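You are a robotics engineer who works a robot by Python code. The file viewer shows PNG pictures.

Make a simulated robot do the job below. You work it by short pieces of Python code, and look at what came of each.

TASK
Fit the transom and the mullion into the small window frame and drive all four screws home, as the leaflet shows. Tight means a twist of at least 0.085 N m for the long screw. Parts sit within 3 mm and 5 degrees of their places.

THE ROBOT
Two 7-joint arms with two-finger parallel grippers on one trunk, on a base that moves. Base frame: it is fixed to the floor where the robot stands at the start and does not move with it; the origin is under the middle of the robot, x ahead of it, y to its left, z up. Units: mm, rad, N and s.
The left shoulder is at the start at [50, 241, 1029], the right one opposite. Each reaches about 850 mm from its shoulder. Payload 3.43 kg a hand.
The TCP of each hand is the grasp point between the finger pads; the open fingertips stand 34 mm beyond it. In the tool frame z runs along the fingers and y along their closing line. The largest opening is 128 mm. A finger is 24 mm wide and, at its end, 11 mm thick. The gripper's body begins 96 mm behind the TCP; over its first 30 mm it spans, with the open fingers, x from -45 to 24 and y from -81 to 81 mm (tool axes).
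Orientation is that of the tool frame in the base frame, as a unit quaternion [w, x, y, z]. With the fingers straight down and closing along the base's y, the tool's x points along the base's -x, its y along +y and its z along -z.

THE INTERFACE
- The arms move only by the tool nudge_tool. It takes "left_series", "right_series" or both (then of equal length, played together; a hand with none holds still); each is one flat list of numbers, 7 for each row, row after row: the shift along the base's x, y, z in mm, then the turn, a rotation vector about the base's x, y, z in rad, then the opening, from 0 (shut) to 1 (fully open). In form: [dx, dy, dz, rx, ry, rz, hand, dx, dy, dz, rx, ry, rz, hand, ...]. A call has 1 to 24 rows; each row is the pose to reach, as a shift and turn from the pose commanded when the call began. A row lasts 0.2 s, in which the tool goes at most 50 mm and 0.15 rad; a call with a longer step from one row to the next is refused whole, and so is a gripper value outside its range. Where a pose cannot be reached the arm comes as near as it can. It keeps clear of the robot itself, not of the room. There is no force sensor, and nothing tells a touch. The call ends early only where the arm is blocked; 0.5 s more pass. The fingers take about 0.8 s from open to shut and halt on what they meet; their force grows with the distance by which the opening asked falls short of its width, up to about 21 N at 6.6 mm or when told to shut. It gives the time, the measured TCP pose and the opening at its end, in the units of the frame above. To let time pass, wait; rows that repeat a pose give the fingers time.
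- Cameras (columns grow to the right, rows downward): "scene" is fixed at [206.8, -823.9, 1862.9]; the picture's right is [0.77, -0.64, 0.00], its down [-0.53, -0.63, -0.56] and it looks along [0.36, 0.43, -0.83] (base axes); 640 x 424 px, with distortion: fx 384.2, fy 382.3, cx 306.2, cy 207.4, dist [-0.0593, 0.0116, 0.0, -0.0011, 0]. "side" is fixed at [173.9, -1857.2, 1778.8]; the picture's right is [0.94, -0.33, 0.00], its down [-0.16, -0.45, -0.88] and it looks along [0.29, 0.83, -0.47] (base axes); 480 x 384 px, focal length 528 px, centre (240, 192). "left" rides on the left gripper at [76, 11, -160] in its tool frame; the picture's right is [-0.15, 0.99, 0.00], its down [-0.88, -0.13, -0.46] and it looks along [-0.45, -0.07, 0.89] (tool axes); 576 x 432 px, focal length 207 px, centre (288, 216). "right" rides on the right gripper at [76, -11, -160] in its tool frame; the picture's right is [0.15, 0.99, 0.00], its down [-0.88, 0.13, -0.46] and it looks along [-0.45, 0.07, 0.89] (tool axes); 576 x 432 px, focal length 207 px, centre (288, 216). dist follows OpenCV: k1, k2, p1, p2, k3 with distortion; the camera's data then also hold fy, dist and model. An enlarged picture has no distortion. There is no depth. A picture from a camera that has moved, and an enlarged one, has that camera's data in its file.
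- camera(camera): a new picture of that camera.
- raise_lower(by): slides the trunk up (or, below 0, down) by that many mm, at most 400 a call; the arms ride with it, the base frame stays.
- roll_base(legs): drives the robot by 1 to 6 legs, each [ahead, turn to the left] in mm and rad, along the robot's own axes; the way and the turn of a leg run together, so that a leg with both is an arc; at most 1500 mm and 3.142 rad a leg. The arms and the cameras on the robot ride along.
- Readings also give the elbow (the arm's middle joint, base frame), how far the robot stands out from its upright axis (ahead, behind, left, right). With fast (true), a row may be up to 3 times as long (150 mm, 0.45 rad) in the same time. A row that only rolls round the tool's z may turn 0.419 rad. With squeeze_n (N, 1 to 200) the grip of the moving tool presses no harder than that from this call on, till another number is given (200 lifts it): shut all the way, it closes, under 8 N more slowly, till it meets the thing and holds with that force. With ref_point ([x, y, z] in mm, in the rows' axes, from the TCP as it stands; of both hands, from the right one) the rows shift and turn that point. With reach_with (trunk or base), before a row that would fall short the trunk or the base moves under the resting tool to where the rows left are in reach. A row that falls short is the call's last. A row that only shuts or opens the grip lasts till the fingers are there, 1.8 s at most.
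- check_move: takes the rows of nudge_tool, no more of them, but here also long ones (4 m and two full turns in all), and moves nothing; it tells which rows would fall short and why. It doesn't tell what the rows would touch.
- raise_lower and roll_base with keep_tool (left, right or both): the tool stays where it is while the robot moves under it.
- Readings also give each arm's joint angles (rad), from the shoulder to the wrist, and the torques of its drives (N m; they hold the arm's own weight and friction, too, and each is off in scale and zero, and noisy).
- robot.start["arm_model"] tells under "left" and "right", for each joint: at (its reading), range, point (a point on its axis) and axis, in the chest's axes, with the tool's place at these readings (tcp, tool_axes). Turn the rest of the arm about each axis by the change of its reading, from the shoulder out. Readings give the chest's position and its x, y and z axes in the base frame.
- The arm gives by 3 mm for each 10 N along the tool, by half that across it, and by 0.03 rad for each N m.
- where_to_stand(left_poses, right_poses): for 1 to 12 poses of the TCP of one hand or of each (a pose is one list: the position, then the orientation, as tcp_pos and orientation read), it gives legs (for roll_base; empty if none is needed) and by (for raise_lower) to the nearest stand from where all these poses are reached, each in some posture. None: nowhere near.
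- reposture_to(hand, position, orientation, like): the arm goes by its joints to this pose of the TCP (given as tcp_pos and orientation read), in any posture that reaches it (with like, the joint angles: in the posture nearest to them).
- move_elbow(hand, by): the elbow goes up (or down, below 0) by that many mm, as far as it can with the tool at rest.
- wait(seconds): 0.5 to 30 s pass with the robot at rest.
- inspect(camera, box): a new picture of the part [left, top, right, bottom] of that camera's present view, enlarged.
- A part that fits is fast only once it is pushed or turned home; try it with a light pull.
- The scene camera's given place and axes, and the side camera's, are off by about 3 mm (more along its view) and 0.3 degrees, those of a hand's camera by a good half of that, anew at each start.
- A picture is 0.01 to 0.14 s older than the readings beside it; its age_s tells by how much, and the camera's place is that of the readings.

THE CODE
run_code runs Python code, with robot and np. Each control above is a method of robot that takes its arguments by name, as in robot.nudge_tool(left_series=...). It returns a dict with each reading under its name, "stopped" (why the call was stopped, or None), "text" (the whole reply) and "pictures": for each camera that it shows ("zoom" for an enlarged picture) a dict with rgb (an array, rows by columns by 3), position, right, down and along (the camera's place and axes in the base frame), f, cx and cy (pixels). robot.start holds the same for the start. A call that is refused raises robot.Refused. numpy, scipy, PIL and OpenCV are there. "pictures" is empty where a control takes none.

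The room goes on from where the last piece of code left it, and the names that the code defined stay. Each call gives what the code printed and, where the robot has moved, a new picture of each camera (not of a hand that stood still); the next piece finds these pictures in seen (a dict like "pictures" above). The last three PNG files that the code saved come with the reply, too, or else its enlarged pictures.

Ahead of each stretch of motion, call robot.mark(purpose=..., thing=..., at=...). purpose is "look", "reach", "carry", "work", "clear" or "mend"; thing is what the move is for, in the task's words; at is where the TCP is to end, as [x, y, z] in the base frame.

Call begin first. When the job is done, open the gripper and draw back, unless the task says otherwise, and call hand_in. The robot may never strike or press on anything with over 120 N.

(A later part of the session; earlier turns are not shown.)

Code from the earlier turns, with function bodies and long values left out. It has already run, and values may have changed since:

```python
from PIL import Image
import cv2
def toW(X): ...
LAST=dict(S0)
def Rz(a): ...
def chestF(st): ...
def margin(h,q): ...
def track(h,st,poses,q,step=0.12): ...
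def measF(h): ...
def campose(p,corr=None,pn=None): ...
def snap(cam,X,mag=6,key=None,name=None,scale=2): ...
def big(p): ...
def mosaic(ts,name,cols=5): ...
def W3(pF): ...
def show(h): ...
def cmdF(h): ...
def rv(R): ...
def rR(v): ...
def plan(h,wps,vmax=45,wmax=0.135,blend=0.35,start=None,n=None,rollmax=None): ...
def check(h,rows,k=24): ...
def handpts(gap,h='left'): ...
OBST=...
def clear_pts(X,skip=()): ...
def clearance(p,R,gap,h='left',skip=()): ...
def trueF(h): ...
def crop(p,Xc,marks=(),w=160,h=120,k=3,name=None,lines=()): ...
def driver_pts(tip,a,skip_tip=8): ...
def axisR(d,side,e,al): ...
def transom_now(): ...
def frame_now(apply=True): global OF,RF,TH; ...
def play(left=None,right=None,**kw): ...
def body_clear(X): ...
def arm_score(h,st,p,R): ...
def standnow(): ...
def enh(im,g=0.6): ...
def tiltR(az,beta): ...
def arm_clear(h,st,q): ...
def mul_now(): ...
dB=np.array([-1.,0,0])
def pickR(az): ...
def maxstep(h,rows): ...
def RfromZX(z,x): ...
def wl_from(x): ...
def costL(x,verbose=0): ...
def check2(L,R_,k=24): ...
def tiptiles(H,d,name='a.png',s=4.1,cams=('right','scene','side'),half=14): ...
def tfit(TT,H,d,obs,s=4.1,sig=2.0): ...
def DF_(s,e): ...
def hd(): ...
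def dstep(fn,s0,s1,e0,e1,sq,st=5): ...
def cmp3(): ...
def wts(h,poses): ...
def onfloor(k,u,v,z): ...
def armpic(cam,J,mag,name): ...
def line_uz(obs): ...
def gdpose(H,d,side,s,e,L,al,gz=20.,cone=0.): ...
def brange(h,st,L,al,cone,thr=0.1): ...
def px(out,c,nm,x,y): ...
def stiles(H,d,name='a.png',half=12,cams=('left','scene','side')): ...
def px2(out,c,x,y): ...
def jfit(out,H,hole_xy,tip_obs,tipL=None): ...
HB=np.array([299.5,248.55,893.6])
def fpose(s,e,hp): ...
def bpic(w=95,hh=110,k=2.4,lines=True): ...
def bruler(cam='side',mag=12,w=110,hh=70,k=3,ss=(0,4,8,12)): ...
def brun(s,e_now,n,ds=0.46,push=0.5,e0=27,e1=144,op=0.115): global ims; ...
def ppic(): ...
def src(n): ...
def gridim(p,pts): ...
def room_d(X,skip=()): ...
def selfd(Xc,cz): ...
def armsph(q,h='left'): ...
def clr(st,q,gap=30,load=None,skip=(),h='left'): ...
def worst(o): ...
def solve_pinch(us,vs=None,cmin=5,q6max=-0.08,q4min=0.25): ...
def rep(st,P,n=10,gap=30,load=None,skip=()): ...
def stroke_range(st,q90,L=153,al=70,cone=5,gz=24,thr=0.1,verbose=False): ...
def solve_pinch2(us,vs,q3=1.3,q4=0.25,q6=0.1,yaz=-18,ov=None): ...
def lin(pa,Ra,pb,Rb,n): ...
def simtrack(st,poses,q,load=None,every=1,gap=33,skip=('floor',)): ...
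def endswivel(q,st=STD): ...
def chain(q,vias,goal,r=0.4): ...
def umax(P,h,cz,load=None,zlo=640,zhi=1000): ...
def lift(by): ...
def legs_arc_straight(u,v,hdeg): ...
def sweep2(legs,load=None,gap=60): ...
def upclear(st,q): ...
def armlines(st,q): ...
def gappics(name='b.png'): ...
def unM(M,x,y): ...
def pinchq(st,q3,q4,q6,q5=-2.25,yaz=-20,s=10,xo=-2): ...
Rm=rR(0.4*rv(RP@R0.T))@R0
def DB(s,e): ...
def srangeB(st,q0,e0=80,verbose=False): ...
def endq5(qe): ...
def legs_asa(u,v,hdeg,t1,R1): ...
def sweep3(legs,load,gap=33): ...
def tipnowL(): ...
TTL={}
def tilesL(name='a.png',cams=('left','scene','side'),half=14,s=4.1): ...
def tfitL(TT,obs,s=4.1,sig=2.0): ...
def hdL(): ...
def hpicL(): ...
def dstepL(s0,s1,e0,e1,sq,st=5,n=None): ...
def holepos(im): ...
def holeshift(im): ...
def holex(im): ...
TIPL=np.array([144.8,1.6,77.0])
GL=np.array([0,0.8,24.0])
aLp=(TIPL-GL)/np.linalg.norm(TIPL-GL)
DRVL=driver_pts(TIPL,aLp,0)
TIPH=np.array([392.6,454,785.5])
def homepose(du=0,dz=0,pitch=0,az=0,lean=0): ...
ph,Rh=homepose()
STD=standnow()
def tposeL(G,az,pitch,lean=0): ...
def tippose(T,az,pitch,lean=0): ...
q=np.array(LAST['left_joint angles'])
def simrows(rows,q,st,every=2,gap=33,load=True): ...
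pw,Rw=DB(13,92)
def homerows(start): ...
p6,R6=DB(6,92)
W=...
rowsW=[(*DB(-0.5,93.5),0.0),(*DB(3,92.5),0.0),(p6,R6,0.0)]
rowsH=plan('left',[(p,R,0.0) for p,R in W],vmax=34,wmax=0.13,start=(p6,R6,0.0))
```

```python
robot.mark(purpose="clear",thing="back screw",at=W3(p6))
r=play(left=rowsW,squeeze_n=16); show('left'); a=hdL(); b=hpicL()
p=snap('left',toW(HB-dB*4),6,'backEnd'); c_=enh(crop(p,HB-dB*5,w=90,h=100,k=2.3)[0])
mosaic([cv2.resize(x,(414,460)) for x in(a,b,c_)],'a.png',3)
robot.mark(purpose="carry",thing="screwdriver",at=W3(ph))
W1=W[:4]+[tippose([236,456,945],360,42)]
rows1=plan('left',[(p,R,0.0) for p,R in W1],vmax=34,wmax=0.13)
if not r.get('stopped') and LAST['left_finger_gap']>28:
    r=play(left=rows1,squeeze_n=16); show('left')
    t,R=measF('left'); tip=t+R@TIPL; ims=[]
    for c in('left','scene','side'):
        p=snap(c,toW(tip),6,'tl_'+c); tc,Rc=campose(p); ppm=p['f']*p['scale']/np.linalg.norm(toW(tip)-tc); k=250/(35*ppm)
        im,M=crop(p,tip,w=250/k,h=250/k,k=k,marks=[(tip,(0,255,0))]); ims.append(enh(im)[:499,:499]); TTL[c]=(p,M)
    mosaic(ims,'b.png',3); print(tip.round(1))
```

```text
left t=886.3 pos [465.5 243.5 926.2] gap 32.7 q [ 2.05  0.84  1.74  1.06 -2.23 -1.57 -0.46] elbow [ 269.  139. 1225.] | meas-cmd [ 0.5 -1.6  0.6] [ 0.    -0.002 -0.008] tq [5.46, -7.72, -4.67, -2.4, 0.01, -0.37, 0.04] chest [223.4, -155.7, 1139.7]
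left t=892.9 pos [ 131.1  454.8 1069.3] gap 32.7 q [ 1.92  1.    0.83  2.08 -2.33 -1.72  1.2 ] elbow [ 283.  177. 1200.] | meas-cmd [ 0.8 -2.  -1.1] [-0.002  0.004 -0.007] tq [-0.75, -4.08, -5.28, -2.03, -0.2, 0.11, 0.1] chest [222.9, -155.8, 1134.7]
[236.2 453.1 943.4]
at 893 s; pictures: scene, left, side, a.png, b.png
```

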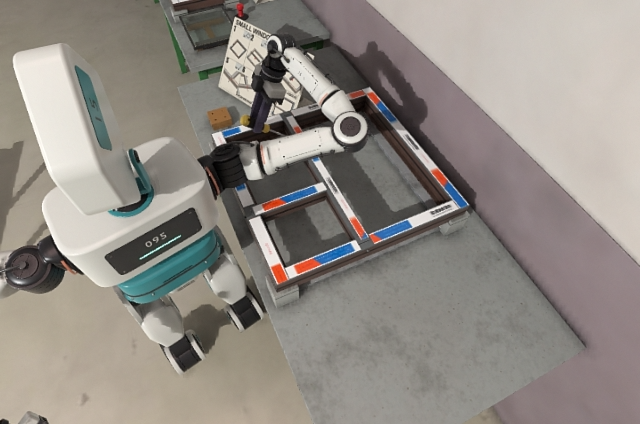

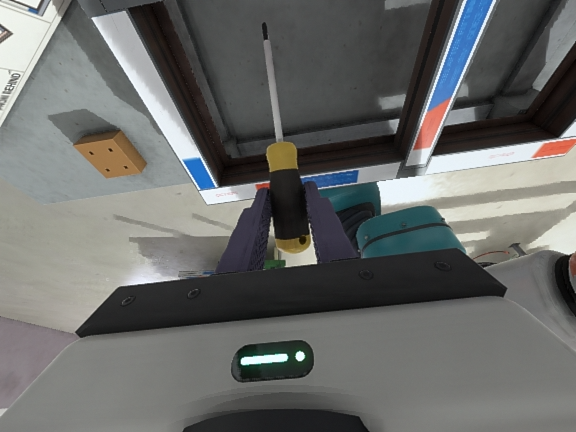

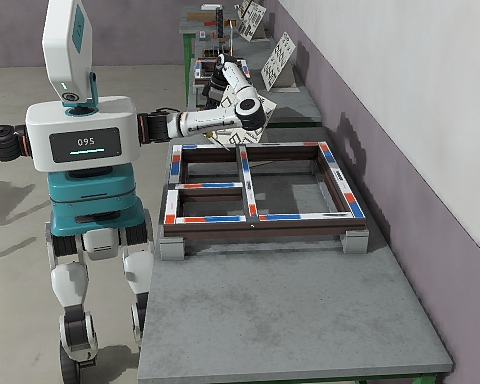

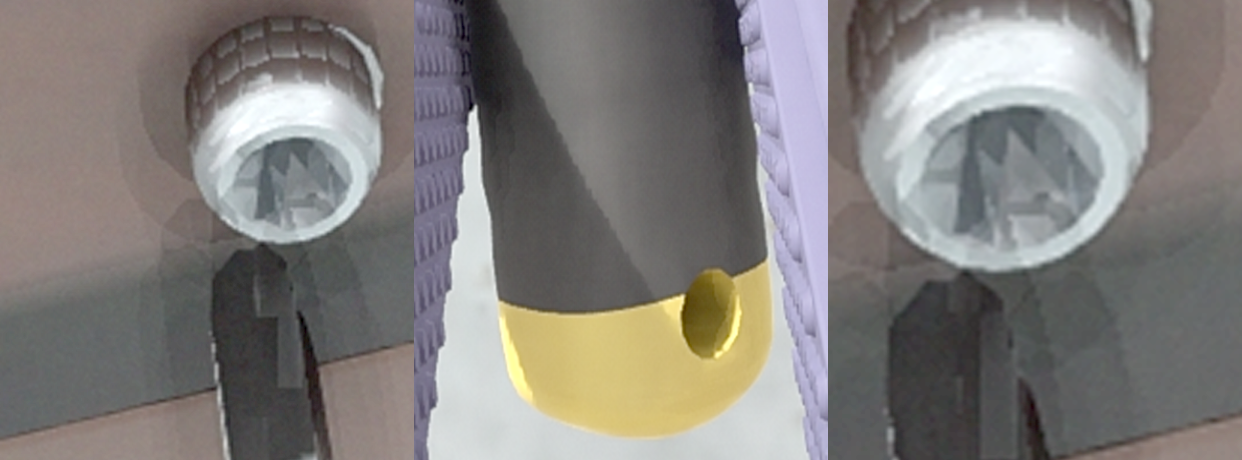

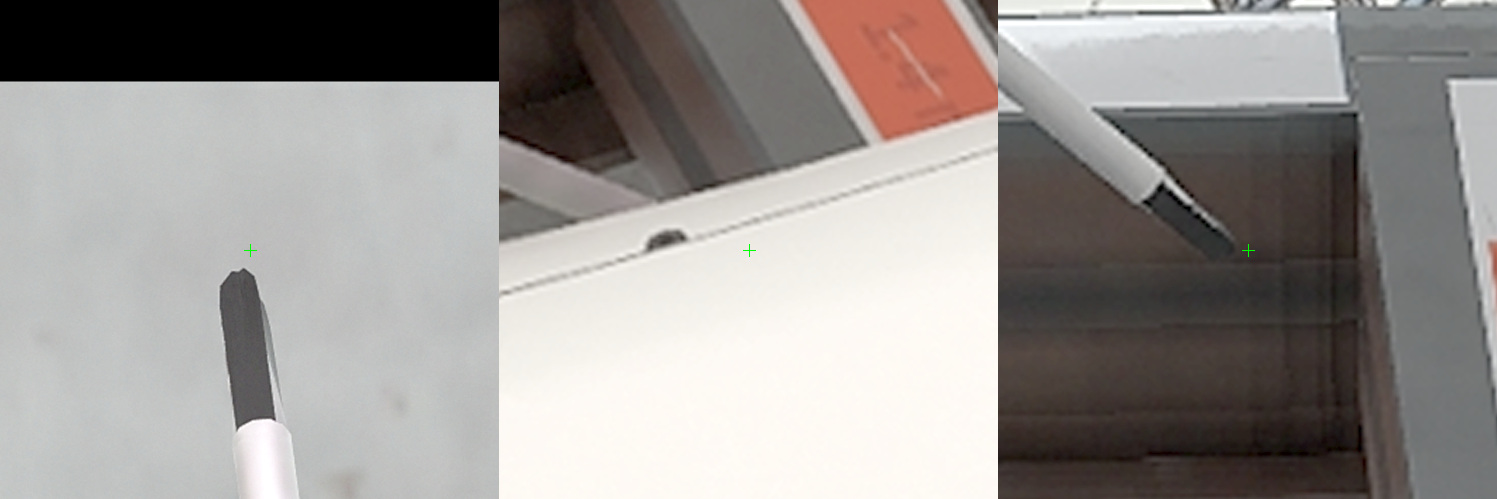

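```python
q=np.array(LAST['left_joint angles']); STD=standnow()
rows2=plan('left',[(p,R,0.0) for p,R in W[5:8]+[(ph+[-1,0,8],Rh)]],vmax=30,wmax=0.11)
qe=simrows(rows2,q,STD,3); tx=check('left',rows2)
if 'every row' in tx:
    r=play(left=rows2,squeeze_n=16); show('left')
    t,R=trueF('left'); print(t.round(1),'lowest finger',(handpts(33)[0]@R.T+t)[:,2].min().round(1),'lowest driver',(DRVL@R.T+t)[:,2].min().round(1),'tip',(t+R@TIPL).round(1))
    ims=[]
    for c in('scene','side'):
        X=t+R@GL; p=snap(c,toW(X),6,'pl_'+c); ims.append(enh(crop(p,X,w=280,h=220,k=1,marks=[(X,(0,255,0))])[0],0.8))
    mosaic(ims,'a.png',2)
```

```text
0 [ 1.92  1.    0.86  2.09 -2.31 -1.7   1.22] 0.0 tip [236. 456. 939.] hand (144.2, 'F') drv (36.3, 'T') arm (198, 'F') hb 246 m 0.3
3 [ 1.91  0.96  1.13  2.2  -2.16 -1.48  1.3 ] 0.0 tip [241. 456. 863.] hand (85.1, 'F') drv (17.8, 'T') arm (196, 'F') hb 248 m 0.32
6 [ 2.02  0.99  1.3   2.29 -1.8  -1.28  1.22] 0.0 tip [296. 456. 809.] hand (83.4, 'T') drv (20.7, 'T') arm (189, 'T') hb 271 m 0.22
9 [ 2.18  1.09  1.41  2.32 -1.31 -1.21  0.97] 0.0 tip [374. 455. 795.] hand (25.2, 'table') drv (13.0, 'table') arm (137, 'T') hb 270 m 0.19
11 [ 2.22  1.14  1.45  2.32 -1.16 -1.22  0.86] 0.0 tip [392. 454. 793.] hand (8.5, 'table') drv (5.8, 'table') arm (123, 'T') hb 261 m 0.19
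check left every row is in reach
left t=895.8 pos [230.8 453.5 824. ] gap 32.7 q [ 2.19  1.15  1.49  2.32 -1.15 -1.22  0.86] elbow [ 296.  231. 1203.] | meas-cmd [ 0.  -1.2 -0.5] [0.001 0.001 0.   ] tq [-1.43, -6.77, -4.4, 0.32, 0.39, -0.31, 0.14] chest [224.3, -155.2, 1139.8]
[230.5 453.1 825.4] lowest finger 789.4 lowest driver 786.5 tip [391.4 451.8 793.7]
at 896 s; pictures: scene, left, side, a.png
```

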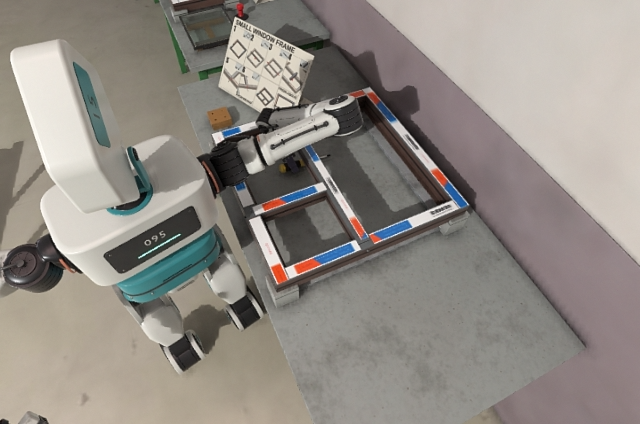

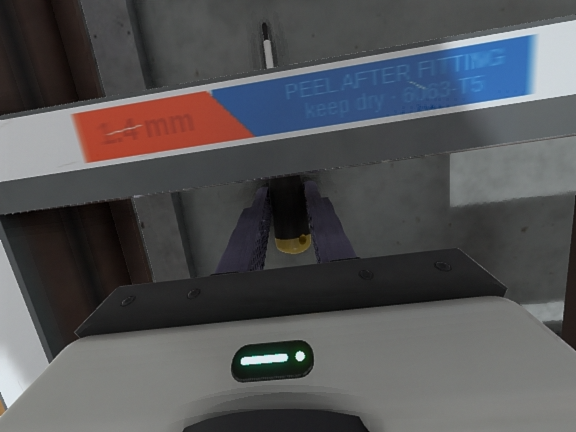

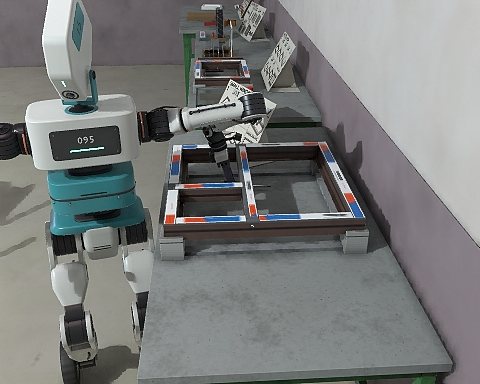

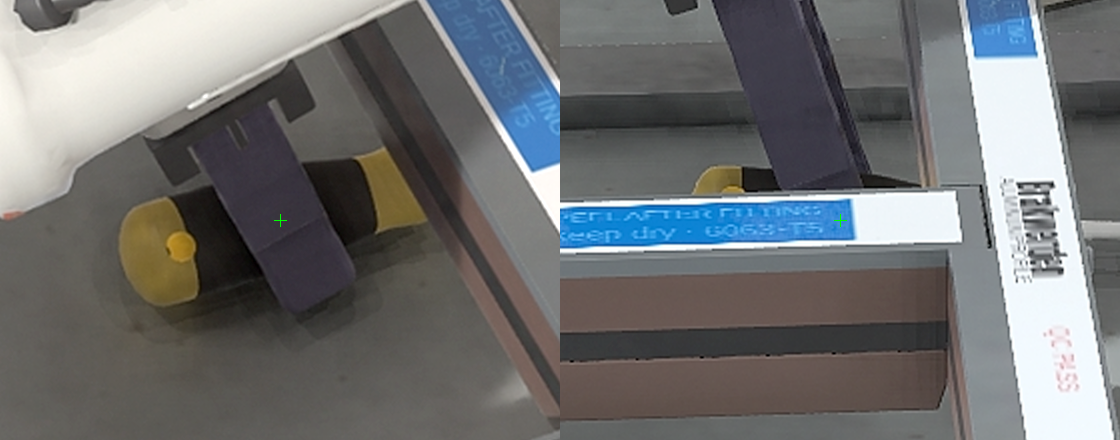

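```python
q=np.array(LAST['left_joint angles']); p0,R0=cmdF('left'); pd_=p0+[0.5,1,-7.0]
rowsD=[(p0+0.55*(pd_-p0),R0,0.0),(pd_,R0,0.0),(pd_,R0,0.0)]
rowsU=plan('left',[(pd_+[-8,0,30],R0,0.42),(np.array([205,462,935.]),tiltR(0,2),0.5),(np.array([170,465,1060.]),tiltR(0,-12),0.6)],vmax=36,start=(pd_,R0,0.42))
qe=simrows(rowsD+rowsU,q,STD,2,load=False); tx=check('left',rowsD+rowsU)
if 'every row' in tx:
    r=play(left=rowsD,squeeze_n=16); show('left'); t,R=trueF('left'); print('lowest driver',(DRVL@R.T+t)[:,2].min().round(1))
    robot.mark(purpose="clear",thing="screwdriver",at=W3(rowsU[-1][0]))
    r=play(left=[(pd_,R0,0.42)]+rowsU,squeeze_n=200); show('left')
```

```text
0 [ 2.19  1.15  1.49  2.32 -1.15 -1.23  0.86] 0.0 tip [392. 455. 790.] hand (4.6, 'table') drv (999, '') arm (119, 'T') hb 261 m 0.2
2 [ 2.2   1.16  1.49  2.31 -1.14 -1.22  0.86] 0.0 tip [392. 455. 786.] hand (1.5, 'table') drv (999, '') arm (117, 'T') hb 262 m 0.2
4 [ 2.16  1.1   1.4   2.36 -1.25 -1.3   0.91] 0.0 tip [383. 455. 818.] hand (23.3, 'T') drv (999, '') arm (149, 'T') hb 257 m 0.16
6 [ 2.04  0.99  1.21  2.28 -1.67 -1.41  1.18] 0.0 tip [358. 459. 856.] hand (36.5, 'T') drv (999, '') arm (202, 'F') hb 290 m 0.23
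8 [ 1.97  0.98  1.01  2.18 -1.95 -1.59  1.26] 0.0 tip [328. 462. 904.] hand (76.0, 'T') drv (999, '') arm (200, 'F') hb 294 m 0.34
10 [ 1.96  1.02  0.84  2.07 -2.13 -1.76  1.24] 0.0 tip [300. 463. 948.] hand (124.3, 'L') drv (999, '') arm (199, 'F') hb 291 m 0.25
11 [ 1.96  1.03  0.81  2.05 -2.16 -1.78  1.23] 0.0 tip [296. 463. 955.] hand (131.2, 'L') drv (999, '') arm (199, 'F') hb 290 m 0.23
check left every row is in reach
left t=896.5 pos [231.6 454.5 818.8] gap 32.7 q [ 2.2   1.16  1.5   2.31 -1.13 -1.21  0.85] elbow [ 294.  233. 1203.] | meas-cmd [ 0.4 -1.3  1.3] [ 0.001  0.003 -0.002] tq [-1.28, -6.46, -4.51, 0.46, 0.38, 0.03, 0.16] chest [223.8, -155.3, 1139.9]
lowest driver 781.7
left t=899.5 pos [ 170.6  463.2 1060.5] gap 77.2 q [ 1.95  1.02  0.83  2.06 -2.15 -1.76  1.22] elbow [ 284.  180. 1208.] | meas-cmd [ 0.6 -1.8  0.5] [ 0.003  0.001 -0.009] tq [-0.3, -3.91, -5.09, -2.18, 0.03, 0.05, 0.11] chest [224.2, -155.2, 1139.8]
at 900 s; pictures: scene, left, side
```

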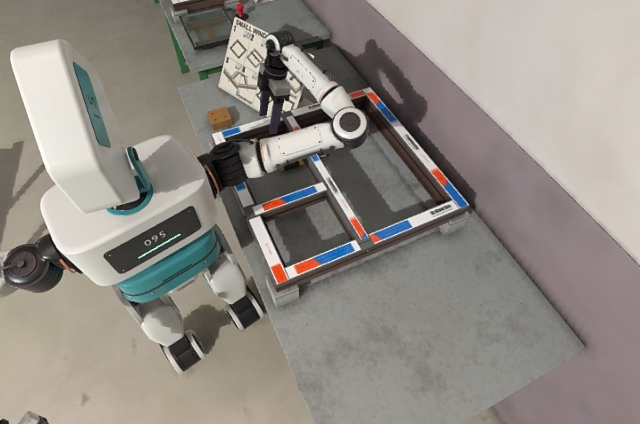

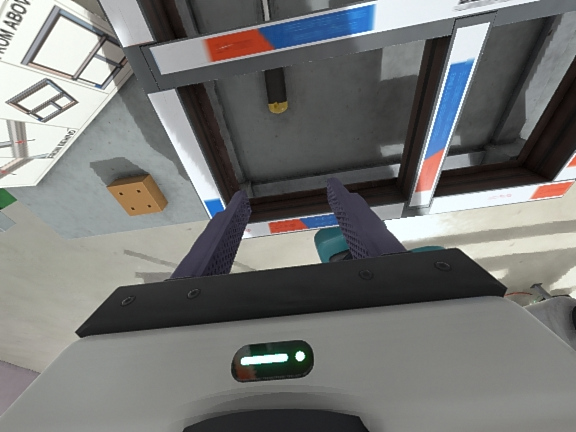

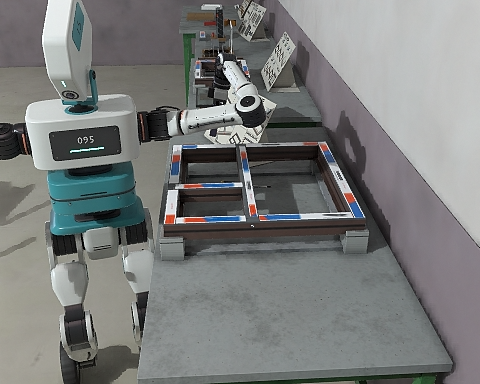

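```python
for f in (lambda:frame_now(apply=False),transom_now,mul_now):
    try: f()
    except Exception as e: print('err',e)
# start vs now
rowsI=[]
for cam,box,k in(('scene',(170,0,490,320),2),('side',(150,60,380,290),640/230)):
    a=robot.start['pictures'][cam]['rgb']; b=robot.camera(camera=cam)['pictures'][cam]['rgb']
    rowsI+= [cv2.resize(x[box[1]:box[3],box[0]:box[2]],(640,640),interpolation=cv2.INTER_CUBIC) for x in(a,b)]
mosaic(rowsI,'a.png',2)
ims=[]
def tl(cam,X,half,mag=10,marks=()):
    p=snap(cam,toW(X),mag); tc,Rc=campose(p); ppm=p['f']*p['scale']/np.linalg.norm(toW(X)-tc); k=200/(half*ppm)
    return enh(crop(p,np.array(X,float),w=200/k,h=200/k,k=k,marks=marks)[0],0.8)[:399,:399]
ims=[tl('side',[279,-3,893.6],22),tl('scene',[-3,248,893.6],22),tl('side',[302,248.5,893.6],22),tl('side',TIPH-[20,0,0],45,marks=[(TIPH,(0,255,0))]),tl('left',[200,454,795],55,4,marks=[(np.array([188,454,796.]),(0,255,0))]),tl('left',[279,600,909],45,4)]
mosaic(ims,'b.png',3)
p=snap('scene',toW([280,870,915]),5); Image.fromarray(big(p)).save('c.png')
```

```text
obj [319.84 307.99   0.  ] [ 0.  0. -0.] sd [0.03 0.03 0.01] [0. 0. 0.] [('scene', 215, 0.2), ('scene', 232, 0.43), ('scene', 195, 0.22), ('scene', 243, 0.26), ('scene', 214, 0.39), ('scene', 162, 0.2), ('scene', 147, 0.24), ('side', 147, 0.3), ('side', 230, 0.27), ('side', 234, 0.17)]
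obj [278.4  308.66 909.5 ] [ 0.    -0.    -0.001] sd [0.04 0.22 0.01] [0. 0. 0.] [('scene', 87, 0.15), ('scene', 57, 0.16)]
obj [144.43 247.4  910.05] [ 0.008  0.001 -0.018] sd [0.47 0.22 0.16] [0.003 0.002 0.003] [('scene', 130, 0.2), ('scene', 141, 0.35), ('side', 9, 1.24)]
at 900 s; pictures: a.png, b.png, c.png
```

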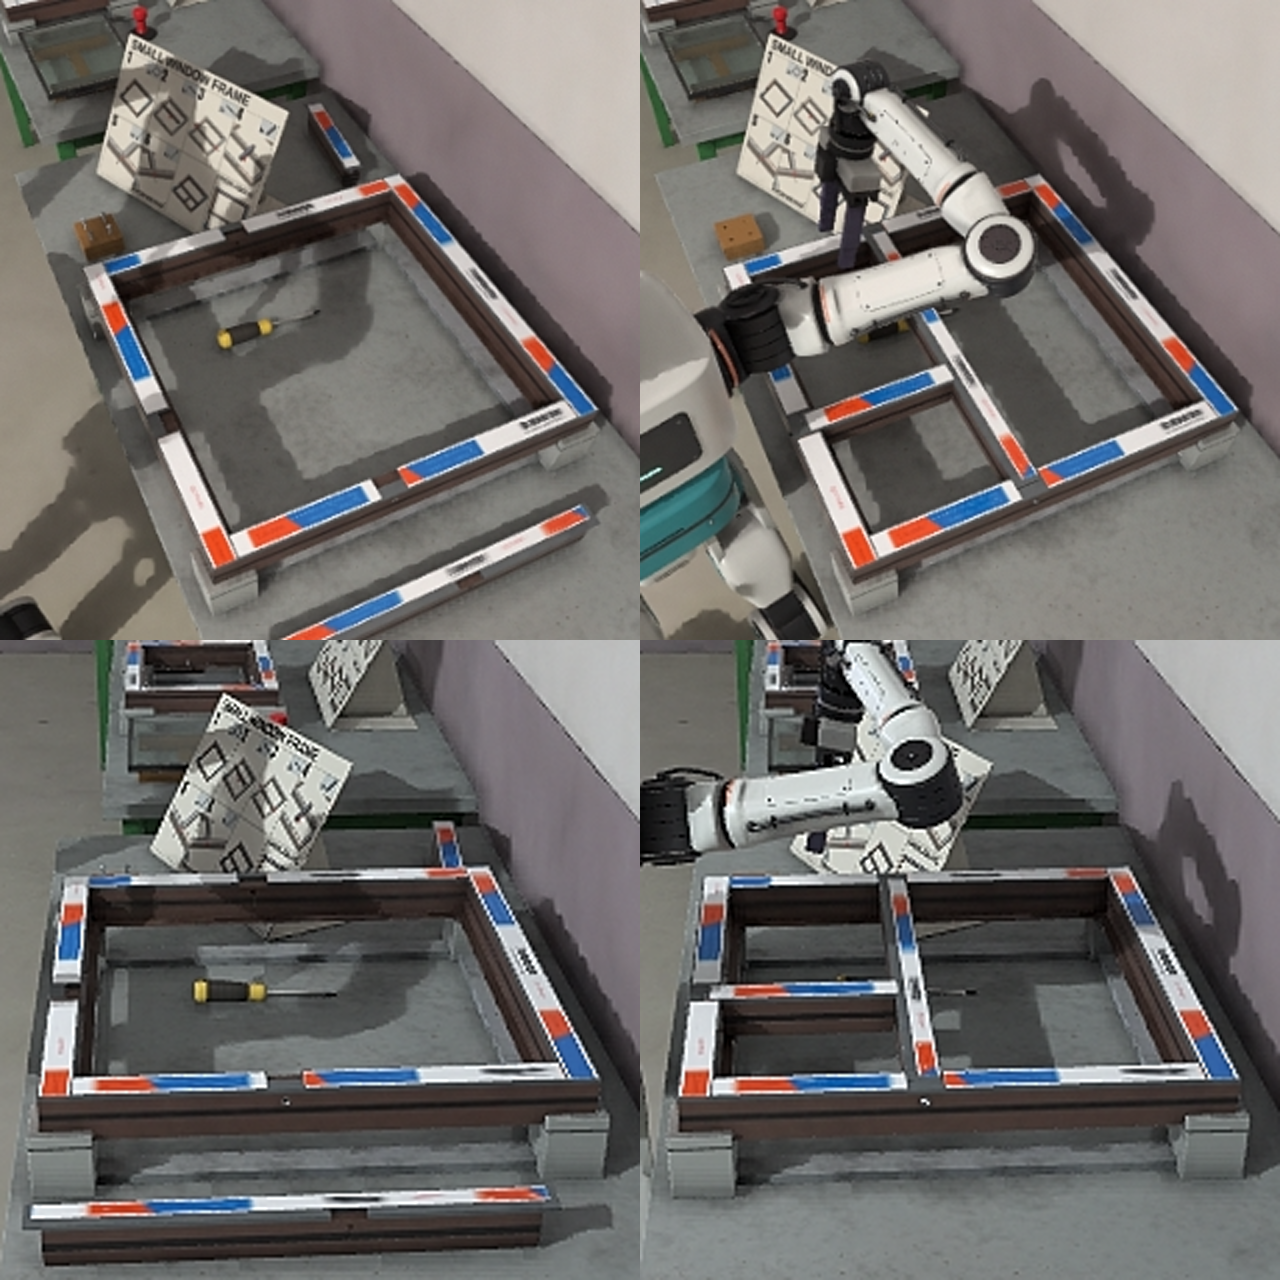

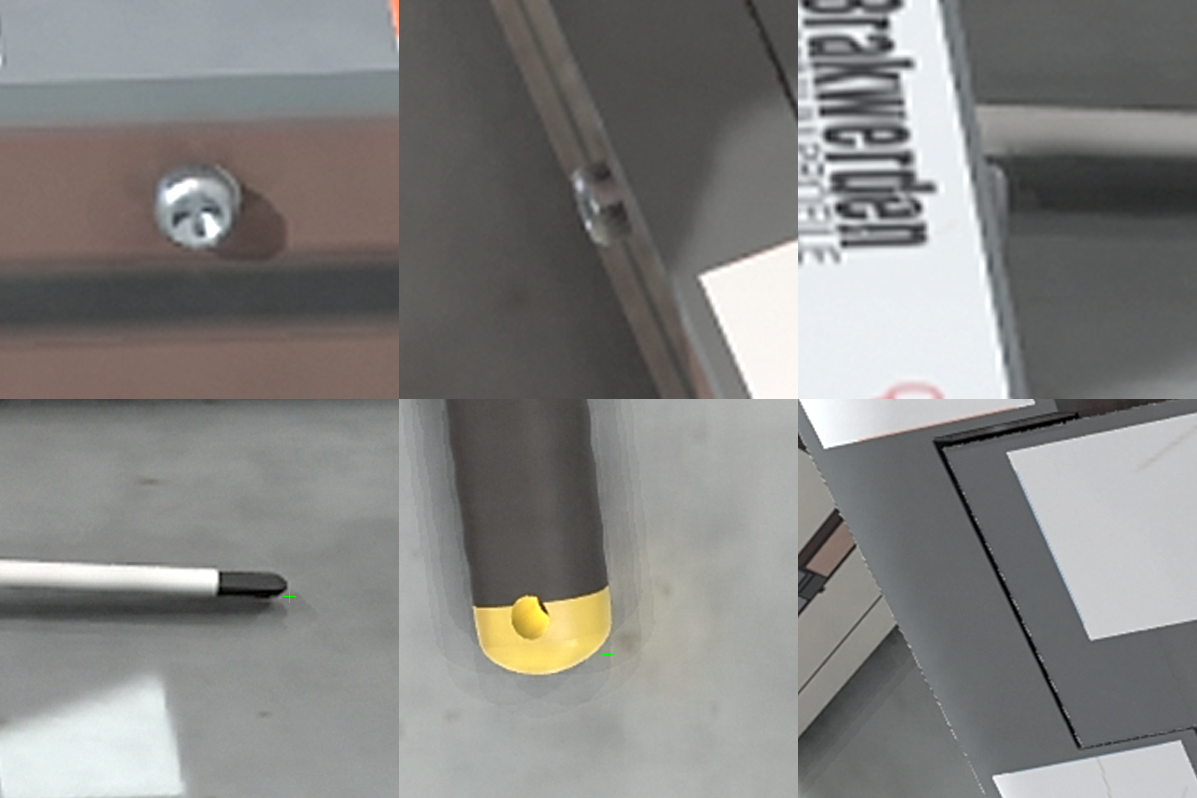

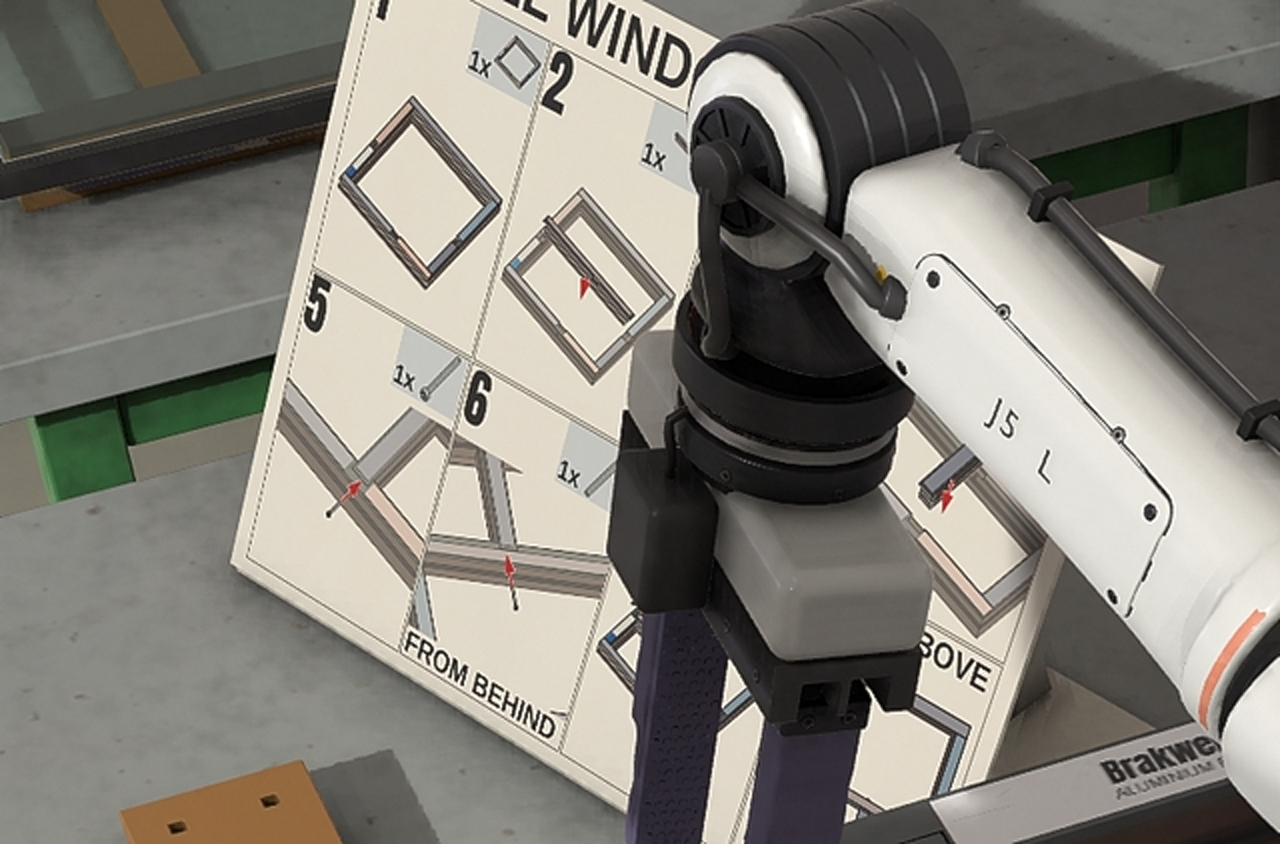

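```python
ims=[tl('scene',[22,248,909.7],45),tl('scene',[266,248,909.7],45),tl('scene',[279,22,909.7],45),tl('left',[22,248,909.7],45,6),tl('left',[266,248,909.7],45,6),tl('side',[279,22,905],45)]
mosaic(ims,'a.png',3); print('mullion model turn',rv(Rm).round(3))
t,R=measF('left'); print(clearance(t,R,LAST['left_finger_gap'],'left'),LAST['left_finger_gap'],LAST['right_finger_gap'])
```

```text
mullion model turn [ 2.93  -0.559  0.85 ]
((132.6, 'L'), (167.2, 'L')) 77.2 38.8
at 900 s; pictures: a.png
```

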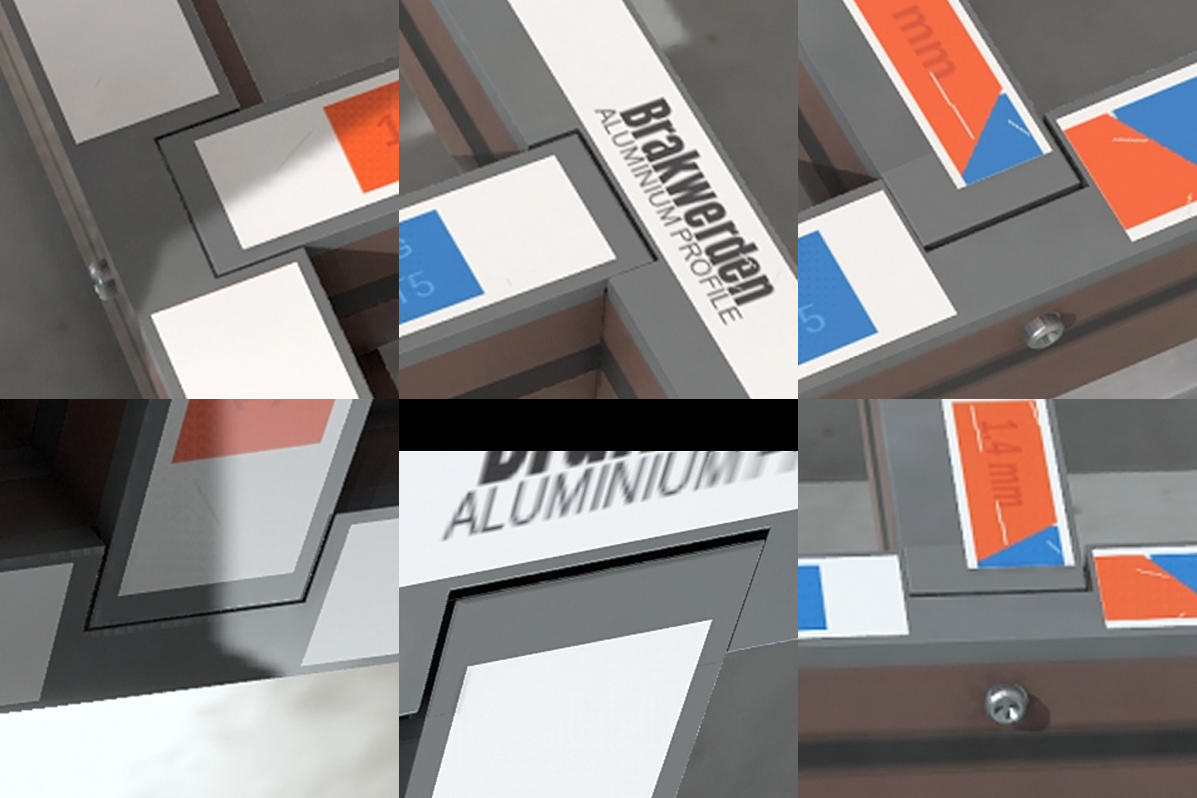

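Request:
hand_in()

```text
Handed in.
```

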